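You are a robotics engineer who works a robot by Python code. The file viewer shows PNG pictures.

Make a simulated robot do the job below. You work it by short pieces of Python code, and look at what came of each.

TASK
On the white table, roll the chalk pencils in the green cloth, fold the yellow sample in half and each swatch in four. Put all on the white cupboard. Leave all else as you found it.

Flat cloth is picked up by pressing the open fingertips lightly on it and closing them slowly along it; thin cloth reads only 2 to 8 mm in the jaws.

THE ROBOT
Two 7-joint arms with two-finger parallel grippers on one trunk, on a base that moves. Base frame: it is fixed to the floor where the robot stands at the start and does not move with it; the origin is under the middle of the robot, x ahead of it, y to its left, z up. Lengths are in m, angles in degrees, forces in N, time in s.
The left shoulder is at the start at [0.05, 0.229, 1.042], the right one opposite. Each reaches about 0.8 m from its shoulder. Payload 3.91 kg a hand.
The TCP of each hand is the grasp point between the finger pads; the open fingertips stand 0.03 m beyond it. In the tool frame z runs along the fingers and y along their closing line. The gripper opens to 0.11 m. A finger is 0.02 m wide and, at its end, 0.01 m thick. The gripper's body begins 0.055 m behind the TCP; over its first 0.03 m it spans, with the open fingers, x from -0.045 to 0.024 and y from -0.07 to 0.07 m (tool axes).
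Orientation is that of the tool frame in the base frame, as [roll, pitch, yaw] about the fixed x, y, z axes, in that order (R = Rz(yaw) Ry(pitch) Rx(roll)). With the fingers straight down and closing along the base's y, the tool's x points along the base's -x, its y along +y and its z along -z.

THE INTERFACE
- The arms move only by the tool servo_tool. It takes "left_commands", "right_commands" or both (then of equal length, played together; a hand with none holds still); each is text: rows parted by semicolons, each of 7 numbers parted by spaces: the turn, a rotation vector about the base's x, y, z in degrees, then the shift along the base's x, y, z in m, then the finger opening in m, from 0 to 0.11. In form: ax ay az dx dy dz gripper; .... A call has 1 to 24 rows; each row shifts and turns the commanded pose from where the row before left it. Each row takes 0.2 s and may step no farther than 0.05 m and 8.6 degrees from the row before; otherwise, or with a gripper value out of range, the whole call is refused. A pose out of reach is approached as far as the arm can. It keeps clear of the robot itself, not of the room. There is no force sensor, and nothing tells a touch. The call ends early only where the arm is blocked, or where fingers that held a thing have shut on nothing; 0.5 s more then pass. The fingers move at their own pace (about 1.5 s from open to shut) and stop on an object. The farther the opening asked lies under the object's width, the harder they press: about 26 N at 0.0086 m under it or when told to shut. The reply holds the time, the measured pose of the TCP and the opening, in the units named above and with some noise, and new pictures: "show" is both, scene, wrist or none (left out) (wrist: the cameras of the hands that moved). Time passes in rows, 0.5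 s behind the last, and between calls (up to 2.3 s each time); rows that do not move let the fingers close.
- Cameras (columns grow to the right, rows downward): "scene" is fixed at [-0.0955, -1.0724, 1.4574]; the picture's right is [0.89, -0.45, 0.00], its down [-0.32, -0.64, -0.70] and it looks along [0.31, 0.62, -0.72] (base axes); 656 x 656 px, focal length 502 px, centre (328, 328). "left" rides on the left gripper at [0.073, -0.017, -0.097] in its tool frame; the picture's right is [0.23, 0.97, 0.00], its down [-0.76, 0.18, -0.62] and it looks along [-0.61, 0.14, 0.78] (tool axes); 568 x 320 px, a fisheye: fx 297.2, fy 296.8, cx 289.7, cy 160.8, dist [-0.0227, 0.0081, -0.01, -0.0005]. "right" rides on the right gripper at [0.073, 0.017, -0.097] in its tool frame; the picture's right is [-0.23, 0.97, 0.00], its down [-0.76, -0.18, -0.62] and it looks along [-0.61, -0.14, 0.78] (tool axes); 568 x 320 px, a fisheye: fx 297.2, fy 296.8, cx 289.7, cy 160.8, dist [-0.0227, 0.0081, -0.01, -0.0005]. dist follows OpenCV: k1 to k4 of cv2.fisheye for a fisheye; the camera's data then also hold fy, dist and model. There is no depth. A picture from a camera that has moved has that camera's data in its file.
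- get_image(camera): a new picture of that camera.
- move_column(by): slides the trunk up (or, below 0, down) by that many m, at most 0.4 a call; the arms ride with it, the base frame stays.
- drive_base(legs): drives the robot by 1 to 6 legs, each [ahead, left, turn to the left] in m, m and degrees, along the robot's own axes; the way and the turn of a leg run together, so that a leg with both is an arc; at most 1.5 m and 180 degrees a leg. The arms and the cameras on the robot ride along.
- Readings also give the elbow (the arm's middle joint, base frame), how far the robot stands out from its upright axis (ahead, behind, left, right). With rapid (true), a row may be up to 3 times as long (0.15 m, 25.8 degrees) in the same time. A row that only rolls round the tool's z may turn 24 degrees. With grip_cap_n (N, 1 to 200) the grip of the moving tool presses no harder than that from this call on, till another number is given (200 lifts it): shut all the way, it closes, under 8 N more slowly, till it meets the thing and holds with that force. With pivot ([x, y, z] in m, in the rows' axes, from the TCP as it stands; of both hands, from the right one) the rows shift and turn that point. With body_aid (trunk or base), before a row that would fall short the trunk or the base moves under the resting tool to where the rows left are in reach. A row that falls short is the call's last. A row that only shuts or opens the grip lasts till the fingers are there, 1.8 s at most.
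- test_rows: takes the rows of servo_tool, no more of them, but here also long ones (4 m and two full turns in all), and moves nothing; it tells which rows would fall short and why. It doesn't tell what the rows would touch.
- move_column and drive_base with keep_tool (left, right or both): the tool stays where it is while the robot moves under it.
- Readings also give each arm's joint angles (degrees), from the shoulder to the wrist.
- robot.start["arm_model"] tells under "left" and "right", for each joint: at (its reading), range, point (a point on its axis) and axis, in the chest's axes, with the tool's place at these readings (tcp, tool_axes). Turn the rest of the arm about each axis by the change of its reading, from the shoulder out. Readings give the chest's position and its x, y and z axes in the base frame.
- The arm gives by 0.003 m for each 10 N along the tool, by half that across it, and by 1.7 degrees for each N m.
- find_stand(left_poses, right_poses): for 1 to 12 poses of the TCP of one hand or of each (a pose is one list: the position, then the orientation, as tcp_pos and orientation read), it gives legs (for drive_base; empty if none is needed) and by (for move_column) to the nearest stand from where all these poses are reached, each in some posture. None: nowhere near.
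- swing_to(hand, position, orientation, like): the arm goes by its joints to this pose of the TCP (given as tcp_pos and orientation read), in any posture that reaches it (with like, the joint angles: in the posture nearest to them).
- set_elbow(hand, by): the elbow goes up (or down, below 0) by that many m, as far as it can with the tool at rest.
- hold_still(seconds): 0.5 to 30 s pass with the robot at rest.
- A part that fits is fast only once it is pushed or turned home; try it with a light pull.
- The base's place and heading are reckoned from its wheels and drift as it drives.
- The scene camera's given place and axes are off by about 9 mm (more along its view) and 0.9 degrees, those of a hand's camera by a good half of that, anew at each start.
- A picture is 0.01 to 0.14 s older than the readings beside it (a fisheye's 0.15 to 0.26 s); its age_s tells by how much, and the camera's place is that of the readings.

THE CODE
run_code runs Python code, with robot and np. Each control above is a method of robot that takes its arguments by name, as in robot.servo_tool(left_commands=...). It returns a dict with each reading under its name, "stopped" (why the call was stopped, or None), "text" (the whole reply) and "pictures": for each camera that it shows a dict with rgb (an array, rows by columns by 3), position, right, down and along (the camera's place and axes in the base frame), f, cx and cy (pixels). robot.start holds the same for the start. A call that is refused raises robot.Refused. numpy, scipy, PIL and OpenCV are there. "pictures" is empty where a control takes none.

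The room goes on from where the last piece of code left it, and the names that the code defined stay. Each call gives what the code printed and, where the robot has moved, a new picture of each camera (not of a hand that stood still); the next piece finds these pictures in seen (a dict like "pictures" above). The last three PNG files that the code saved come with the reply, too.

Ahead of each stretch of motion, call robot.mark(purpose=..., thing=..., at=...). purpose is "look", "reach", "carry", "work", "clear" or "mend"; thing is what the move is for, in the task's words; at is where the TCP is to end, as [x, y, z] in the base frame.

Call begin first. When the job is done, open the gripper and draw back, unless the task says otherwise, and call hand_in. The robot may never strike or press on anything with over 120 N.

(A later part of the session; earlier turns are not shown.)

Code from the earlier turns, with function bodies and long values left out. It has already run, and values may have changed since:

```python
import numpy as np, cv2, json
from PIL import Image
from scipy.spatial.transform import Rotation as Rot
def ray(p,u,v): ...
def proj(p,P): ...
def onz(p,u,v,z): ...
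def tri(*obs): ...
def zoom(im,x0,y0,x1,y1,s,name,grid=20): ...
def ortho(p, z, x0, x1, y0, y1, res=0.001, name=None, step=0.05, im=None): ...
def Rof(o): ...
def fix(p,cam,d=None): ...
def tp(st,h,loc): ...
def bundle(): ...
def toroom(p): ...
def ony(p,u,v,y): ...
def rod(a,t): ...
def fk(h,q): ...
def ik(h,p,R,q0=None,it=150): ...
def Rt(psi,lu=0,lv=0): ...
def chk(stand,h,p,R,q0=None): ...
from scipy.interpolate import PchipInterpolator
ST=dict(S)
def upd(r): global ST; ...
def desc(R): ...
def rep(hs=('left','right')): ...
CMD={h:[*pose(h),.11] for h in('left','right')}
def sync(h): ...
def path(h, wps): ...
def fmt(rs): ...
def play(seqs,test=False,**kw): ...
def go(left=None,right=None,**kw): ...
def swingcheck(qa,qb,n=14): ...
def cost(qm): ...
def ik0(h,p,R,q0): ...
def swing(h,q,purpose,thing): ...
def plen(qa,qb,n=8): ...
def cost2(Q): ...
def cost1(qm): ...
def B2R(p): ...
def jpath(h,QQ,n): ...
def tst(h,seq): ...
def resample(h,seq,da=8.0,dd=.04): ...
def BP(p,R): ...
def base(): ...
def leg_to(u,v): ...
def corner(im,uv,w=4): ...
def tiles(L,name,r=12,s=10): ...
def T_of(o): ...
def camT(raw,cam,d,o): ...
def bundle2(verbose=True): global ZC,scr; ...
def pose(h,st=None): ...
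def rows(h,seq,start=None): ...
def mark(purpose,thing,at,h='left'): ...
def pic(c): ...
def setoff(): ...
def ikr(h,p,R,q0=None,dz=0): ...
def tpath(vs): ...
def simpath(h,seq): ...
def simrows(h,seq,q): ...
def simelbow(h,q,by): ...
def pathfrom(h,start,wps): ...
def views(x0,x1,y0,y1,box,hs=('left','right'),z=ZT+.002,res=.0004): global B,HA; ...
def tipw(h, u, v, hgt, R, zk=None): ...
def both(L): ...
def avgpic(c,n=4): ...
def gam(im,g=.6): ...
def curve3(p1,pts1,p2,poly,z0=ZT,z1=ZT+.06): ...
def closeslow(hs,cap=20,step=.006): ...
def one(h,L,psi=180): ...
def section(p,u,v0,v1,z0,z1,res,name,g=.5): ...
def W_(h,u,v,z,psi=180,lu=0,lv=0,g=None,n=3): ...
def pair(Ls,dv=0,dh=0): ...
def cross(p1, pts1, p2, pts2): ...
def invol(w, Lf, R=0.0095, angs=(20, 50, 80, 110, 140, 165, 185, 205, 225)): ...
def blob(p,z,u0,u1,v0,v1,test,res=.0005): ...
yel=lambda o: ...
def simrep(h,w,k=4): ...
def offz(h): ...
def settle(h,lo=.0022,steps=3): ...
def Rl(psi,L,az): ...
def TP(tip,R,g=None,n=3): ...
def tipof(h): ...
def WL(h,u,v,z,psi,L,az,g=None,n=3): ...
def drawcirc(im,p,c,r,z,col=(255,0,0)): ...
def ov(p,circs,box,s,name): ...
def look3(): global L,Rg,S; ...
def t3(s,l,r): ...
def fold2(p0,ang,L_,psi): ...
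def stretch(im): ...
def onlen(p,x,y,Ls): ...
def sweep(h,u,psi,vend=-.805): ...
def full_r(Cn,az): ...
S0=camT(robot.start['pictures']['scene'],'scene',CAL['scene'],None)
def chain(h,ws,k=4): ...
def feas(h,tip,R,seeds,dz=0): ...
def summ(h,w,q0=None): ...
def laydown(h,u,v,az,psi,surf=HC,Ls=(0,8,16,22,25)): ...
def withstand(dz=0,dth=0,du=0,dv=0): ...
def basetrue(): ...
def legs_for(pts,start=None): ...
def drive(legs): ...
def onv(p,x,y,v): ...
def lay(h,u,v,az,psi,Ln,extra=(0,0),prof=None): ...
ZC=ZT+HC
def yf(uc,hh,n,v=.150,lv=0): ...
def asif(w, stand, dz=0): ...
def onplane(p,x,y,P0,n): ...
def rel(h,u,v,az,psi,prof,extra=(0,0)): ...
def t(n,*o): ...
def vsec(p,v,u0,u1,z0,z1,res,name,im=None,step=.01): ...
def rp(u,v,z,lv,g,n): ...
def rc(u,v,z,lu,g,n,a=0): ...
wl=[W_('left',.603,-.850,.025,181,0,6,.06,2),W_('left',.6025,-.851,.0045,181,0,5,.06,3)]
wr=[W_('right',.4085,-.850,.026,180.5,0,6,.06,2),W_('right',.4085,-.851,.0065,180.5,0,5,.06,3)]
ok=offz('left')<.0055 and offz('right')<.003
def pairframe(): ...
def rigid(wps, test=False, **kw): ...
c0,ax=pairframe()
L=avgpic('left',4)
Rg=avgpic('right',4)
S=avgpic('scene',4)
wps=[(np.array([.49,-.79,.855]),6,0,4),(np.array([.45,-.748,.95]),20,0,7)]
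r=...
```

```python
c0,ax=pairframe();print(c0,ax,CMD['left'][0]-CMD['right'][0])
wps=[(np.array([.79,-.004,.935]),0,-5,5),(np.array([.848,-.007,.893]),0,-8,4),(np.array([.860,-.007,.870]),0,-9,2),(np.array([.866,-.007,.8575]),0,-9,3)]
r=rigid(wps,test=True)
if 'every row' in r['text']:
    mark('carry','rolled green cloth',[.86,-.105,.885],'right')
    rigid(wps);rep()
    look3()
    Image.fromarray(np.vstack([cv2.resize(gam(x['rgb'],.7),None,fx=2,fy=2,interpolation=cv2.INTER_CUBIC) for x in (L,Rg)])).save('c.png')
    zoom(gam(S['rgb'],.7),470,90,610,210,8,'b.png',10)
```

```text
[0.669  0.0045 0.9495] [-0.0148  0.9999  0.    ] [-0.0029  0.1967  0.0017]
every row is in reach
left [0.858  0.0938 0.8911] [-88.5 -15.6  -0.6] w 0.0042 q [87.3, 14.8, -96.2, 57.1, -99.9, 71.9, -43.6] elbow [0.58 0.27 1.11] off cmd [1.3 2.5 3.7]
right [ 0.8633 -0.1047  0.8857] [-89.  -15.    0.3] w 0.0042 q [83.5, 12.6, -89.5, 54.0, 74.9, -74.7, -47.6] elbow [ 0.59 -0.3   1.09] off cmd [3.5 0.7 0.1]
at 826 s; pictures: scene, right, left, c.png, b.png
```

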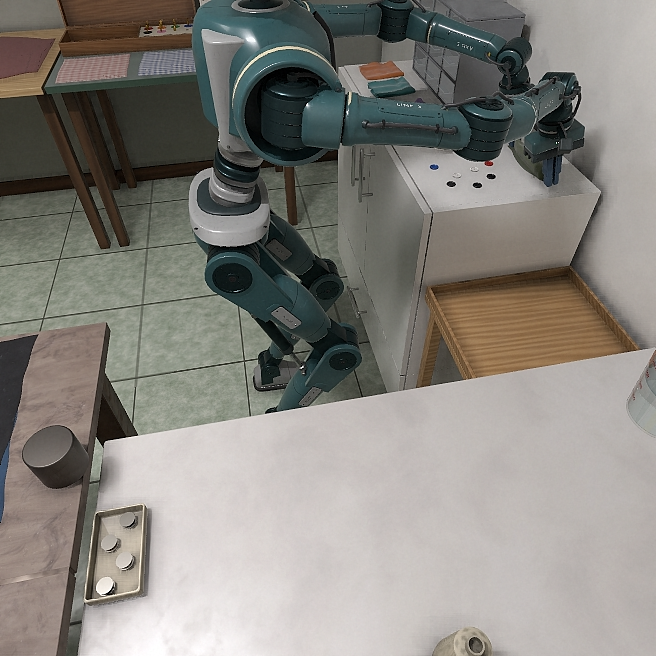

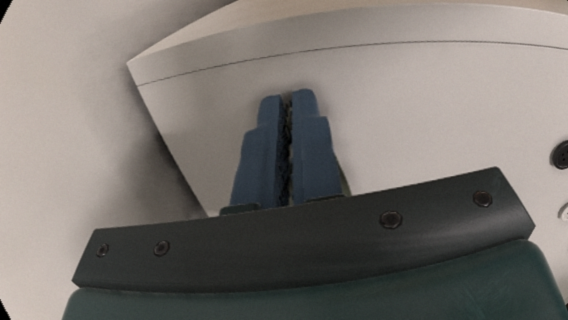

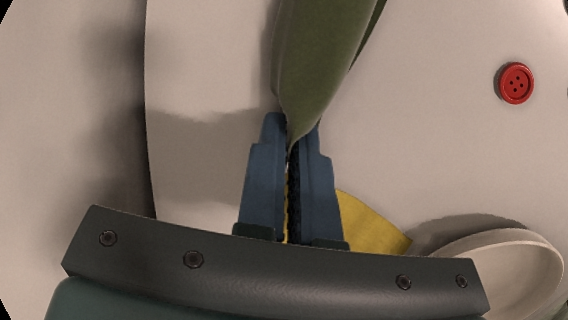

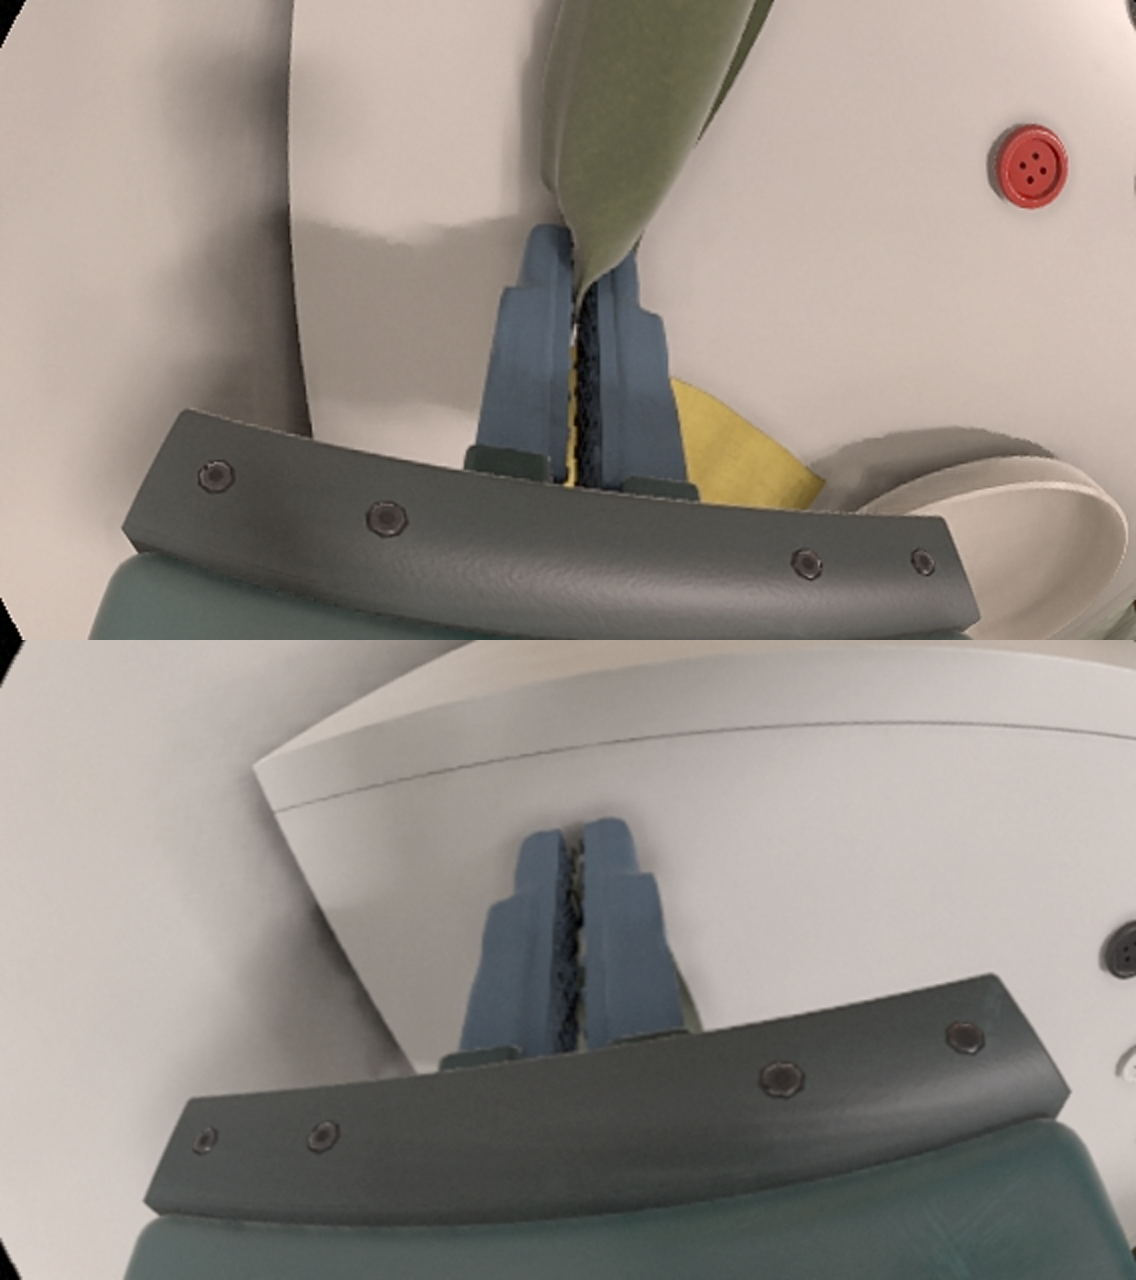

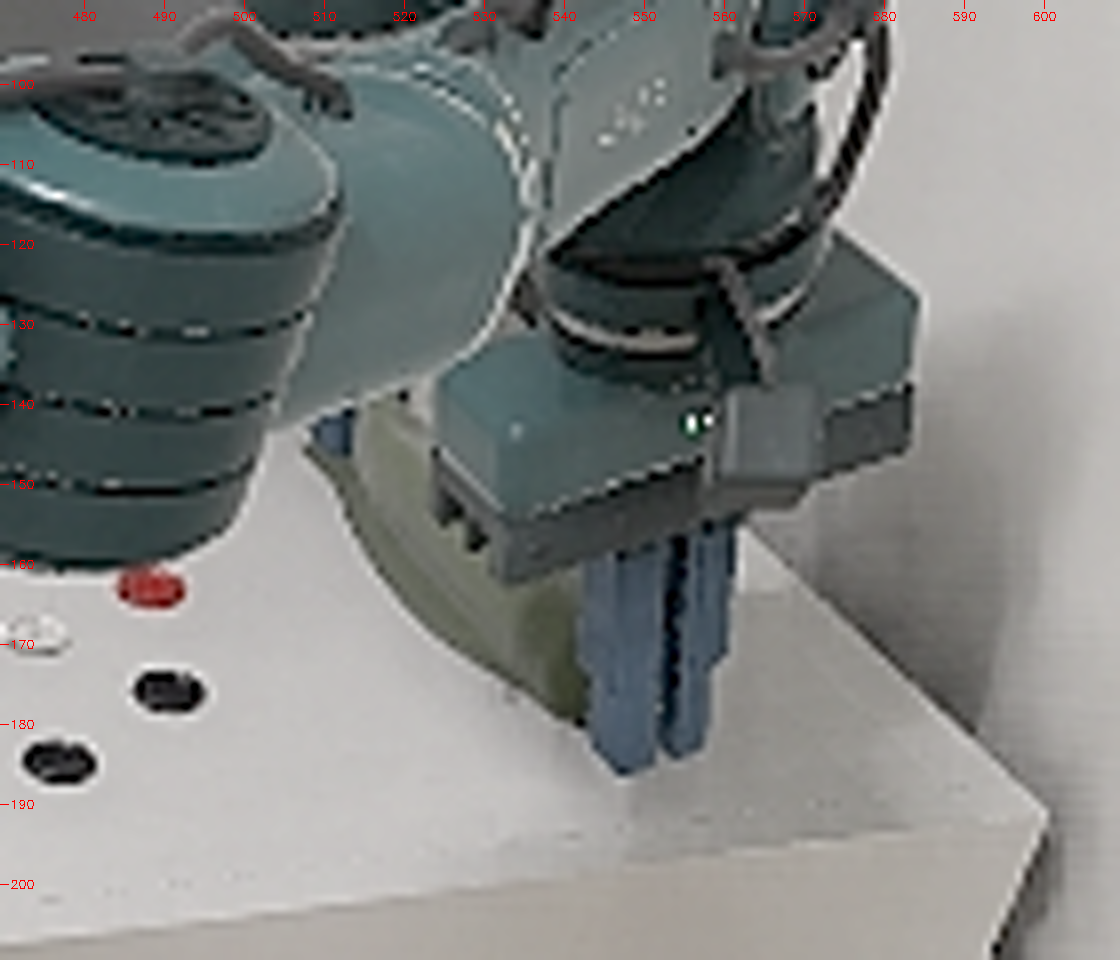

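```python
w={}
for h,s in(('left',1),('right',-1)):
    p,R,g=CMD[h]
    w[h]=[(p+[0,0,.001],R,.014,1),(p+[0,0,.004],R,.036,3),(p+[-.002,s*.002,.026],R,.046,3),(p+[-.012,s*.004,.062],R,.06,3)]
mark('clear','rolled green cloth',w['right'][-1][0],'right')
go(**w);rep()
L=avgpic('left',6);Rg=avgpic('right',6);S=avgpic('scene',6)
LR2,RR2,SR2=L,Rg,S
Image.fromarray(np.vstack([cv2.resize(gam(x['rgb'],.6),None,fx=2,fy=2,interpolation=cv2.INTER_CUBIC) for x in (L,Rg)])).save('c.png')
zoom(gam(S['rgb'],.7),470,90,610,210,8,'b.png',10)
zoom(gam(Rg['rgb'],.45),210,30,380,200,6,'a.png',10)
```

```text
left [0.846  0.0983 0.9524] [-88.5 -15.7  -0.6] w 0.0597 q [93.0, 18.3, -94.3, 63.8, -97.8, 77.8, -41.7] elbow [0.58 0.28 1.14] off cmd [1.4 3.  3. ]
right [ 0.8519 -0.109   0.9481] [-89.1 -15.2  -0. ] w 0.06 q [89.4, 16.3, -88.3, 61.3, 77.9, -80.3, -45.0] elbow [ 0.58 -0.32  1.12] off cmd [4.  0.4 0.5]
at 829 s; pictures: scene, right, left, c.png, b.png, a.png
```

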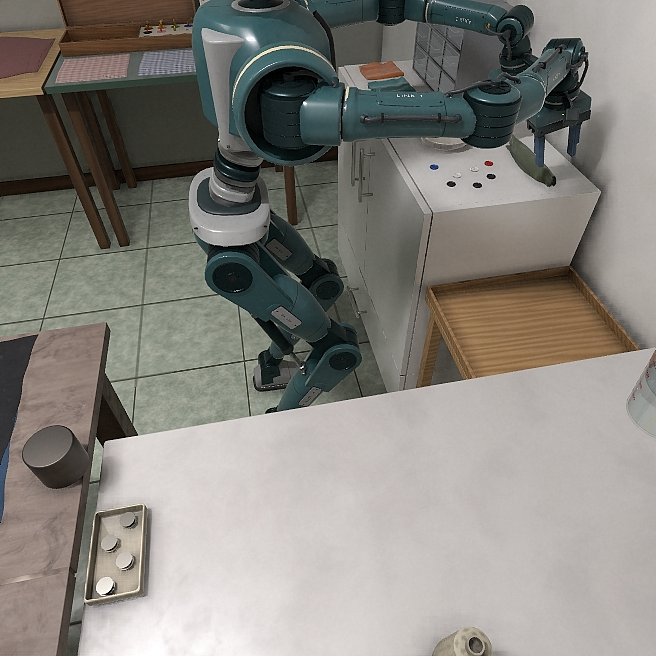

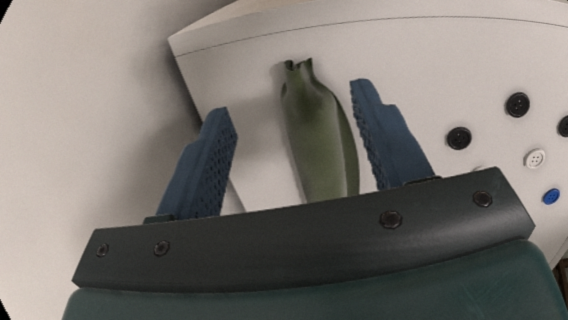

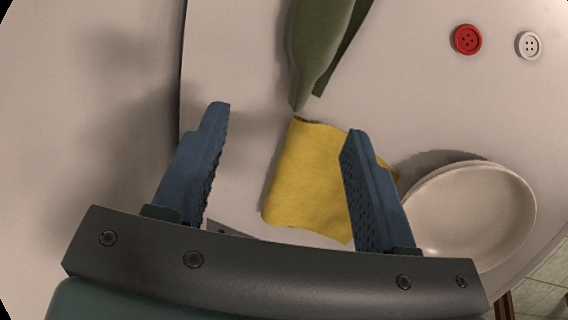

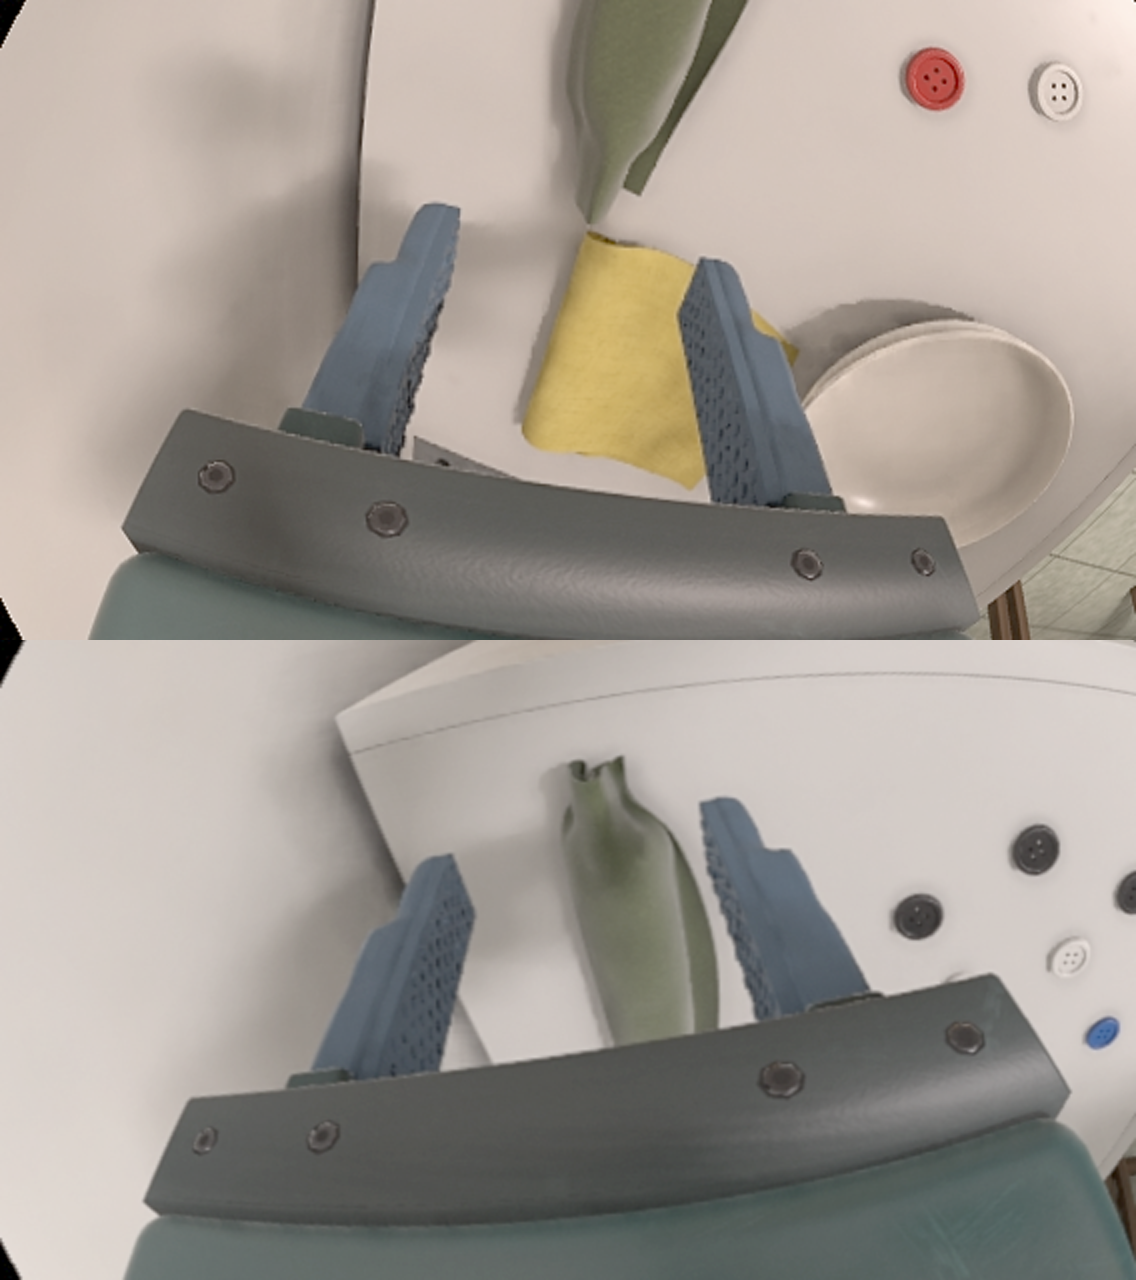

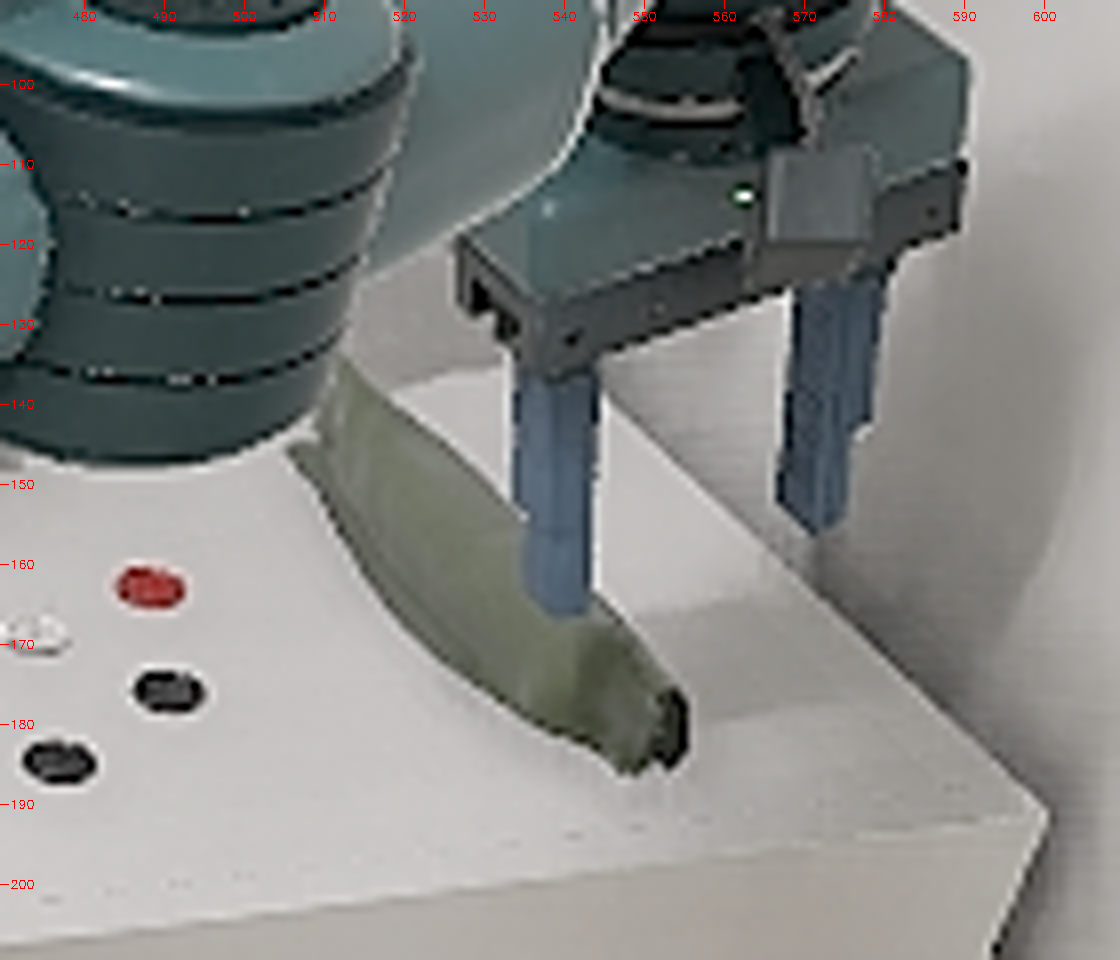

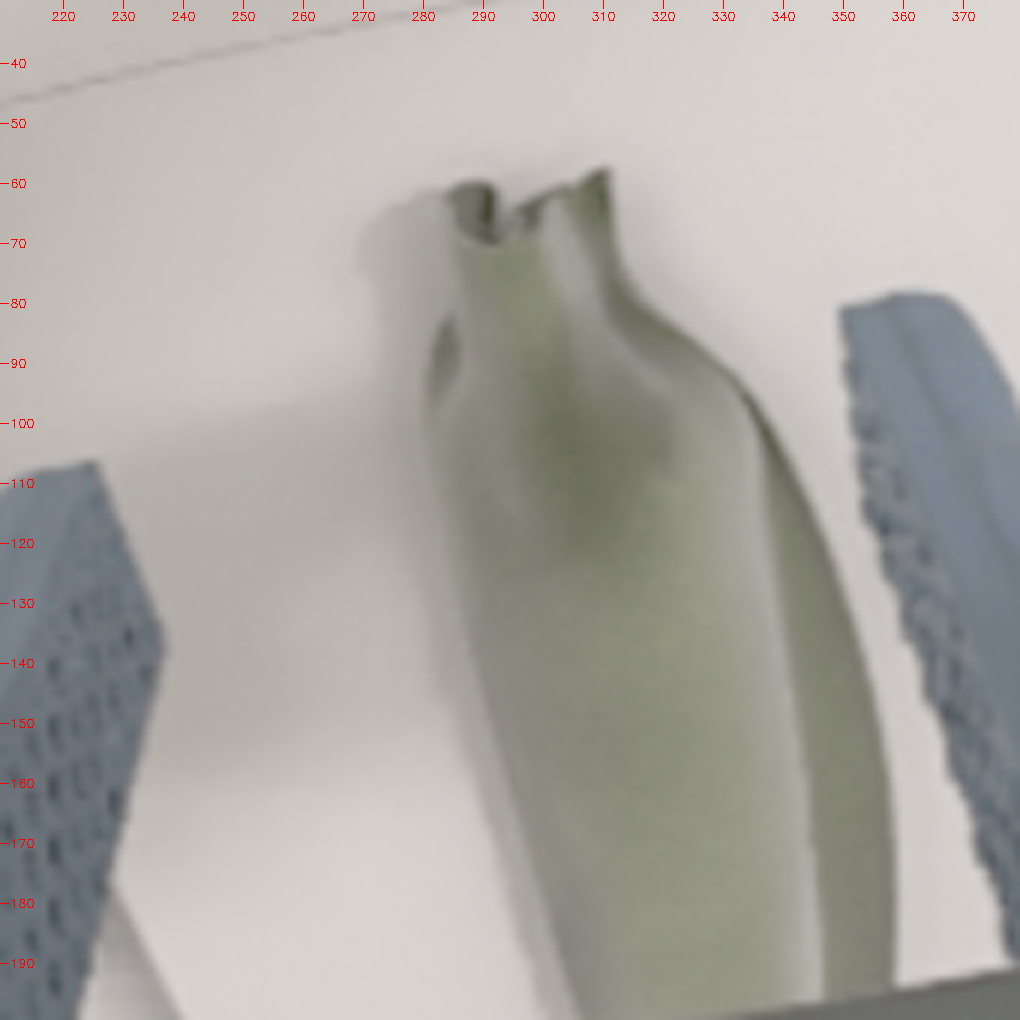

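```python
wl=[W_('left',.76,.12,.215,271,-10,0,.07,4),W_('left',.63,.19,.245,271,-3,0,.08,6)]
wr=[W_('right',.77,-.125,.215,271,-10,0,.07,4),W_('right',.635,-.17,.245,271,-3,0,.08,6)]
summ('left',wl);summ('right',wr)
r=go(left=wl,right=wr,test=True)
if 'every row' in r['text']:
    mark('clear','rolled green cloth',wr[-1][0],'right')
    go(left=wl,right=wr);rep()
    L=avgpic('left',6);Rg=avgpic('right',6);S=avgpic('scene',6)
    Image.fromarray(np.vstack([cv2.resize(gam(x['rgb'],.7),None,fx=2,fy=2,interpolation=cv2.INTER_CUBIC) for x in (L,Rg)])).save('c.png')
    s0=S0['rgb'] if isinstance(S0,dict) else S0
    Image.fromarray(np.hstack([s0,S['rgb']])).save('a.png')
```

```text
err 0.0 margins [ 66.  42.  53.  30.  68.  18. 130.] elbow zmin 1.15 last [104.  52. -88. 114. -79.  97. -25.] [0.47 0.45 1.18]
  err 0.0 margins [ 73.  41.  59.  31.  66.  15. 129.] elbow zmin 1.13 last [  97.   44.  -80.  113.   98. -100.  -21.] [ 0.51 -0.44  1.16]
every row is in reach
left [0.6301 0.1929 1.0405] [-88.8  -3.6  -0.6] w 0.0787 q [104.4, 51.7, -88.0, 114.4, -79.7, 97.3, -25.3] elbow [0.48 0.44 1.18] off cmd [1.6 2.9 3.3]
right [ 0.6374 -0.1689  1.0336] [-88.6  -3.3   0.2] w 0.0802 q [96.4, 43.4, -80.0, 112.4, 96.7, -100.5, -21.6] elbow [ 0.52 -0.45  1.16] off cmd [4.  1.1 0.2]
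at 831 s; pictures: scene, right, left, c.png, a.png
```

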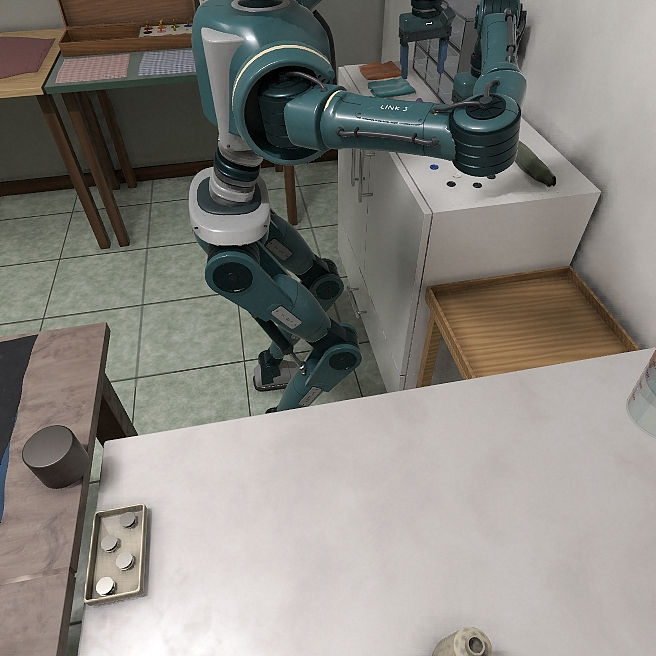

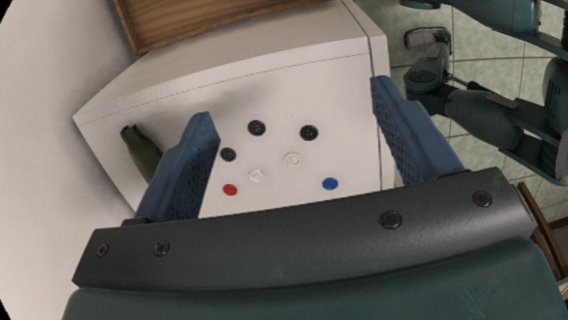

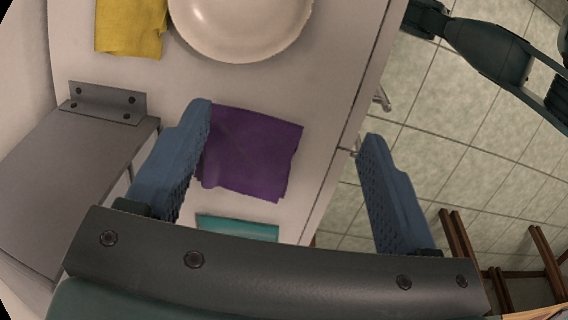

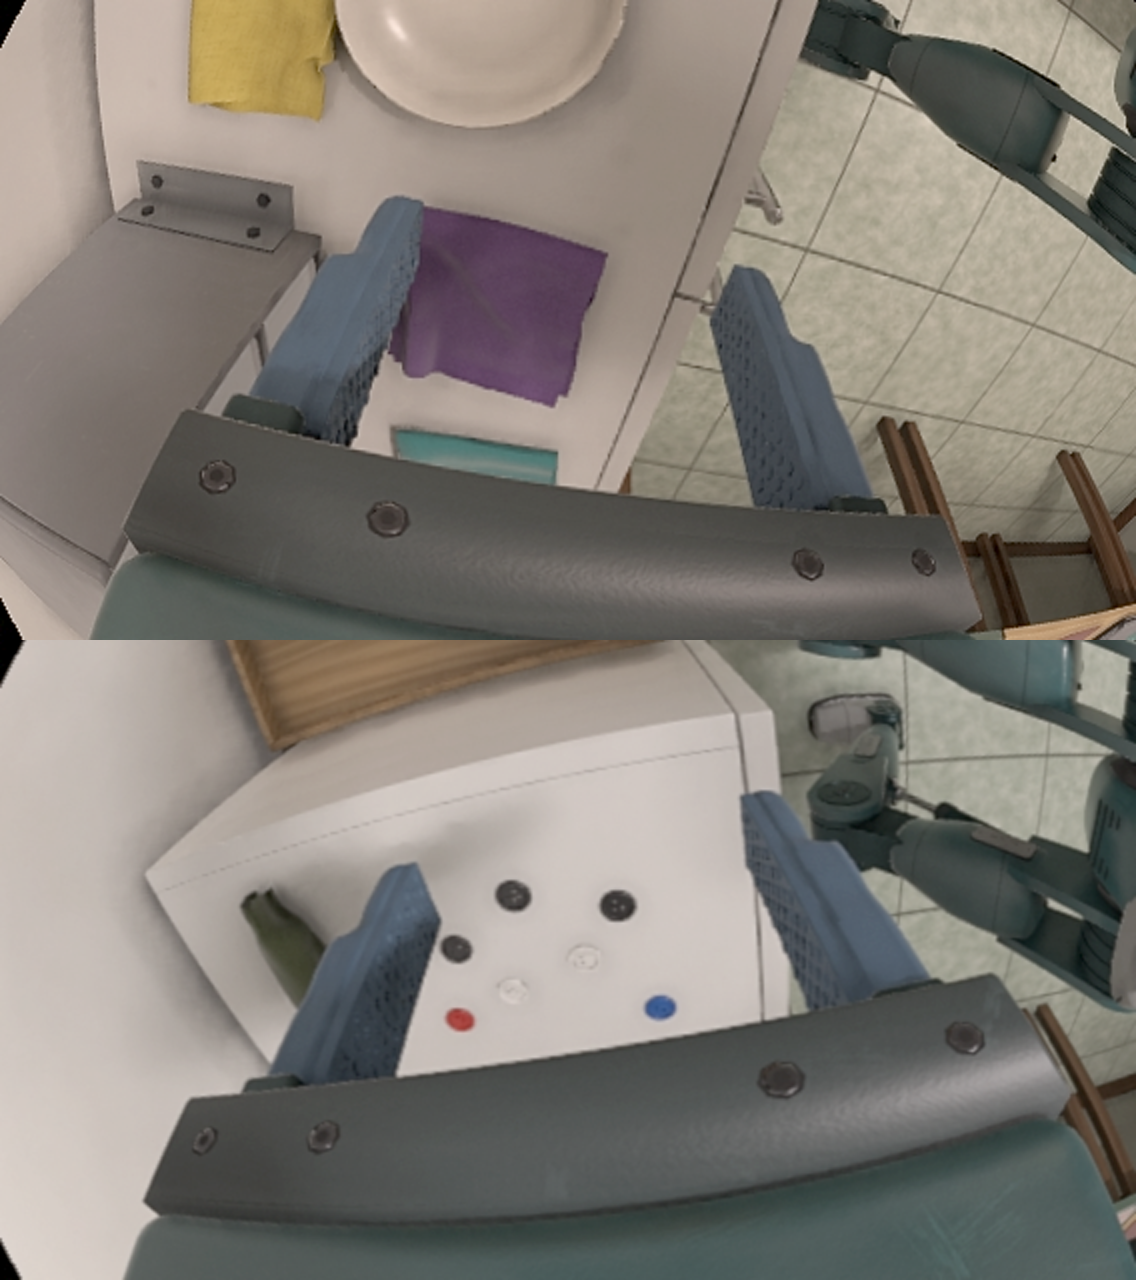

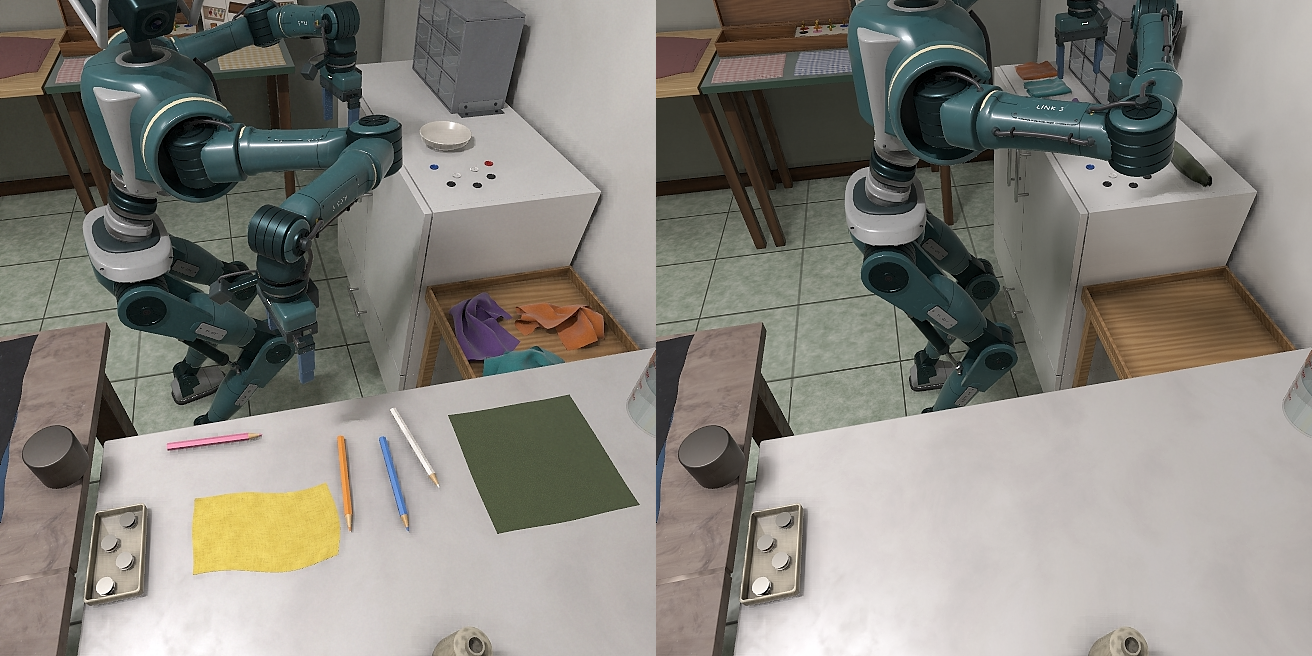

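Request:
hand_in()

```text
Handed in.
```

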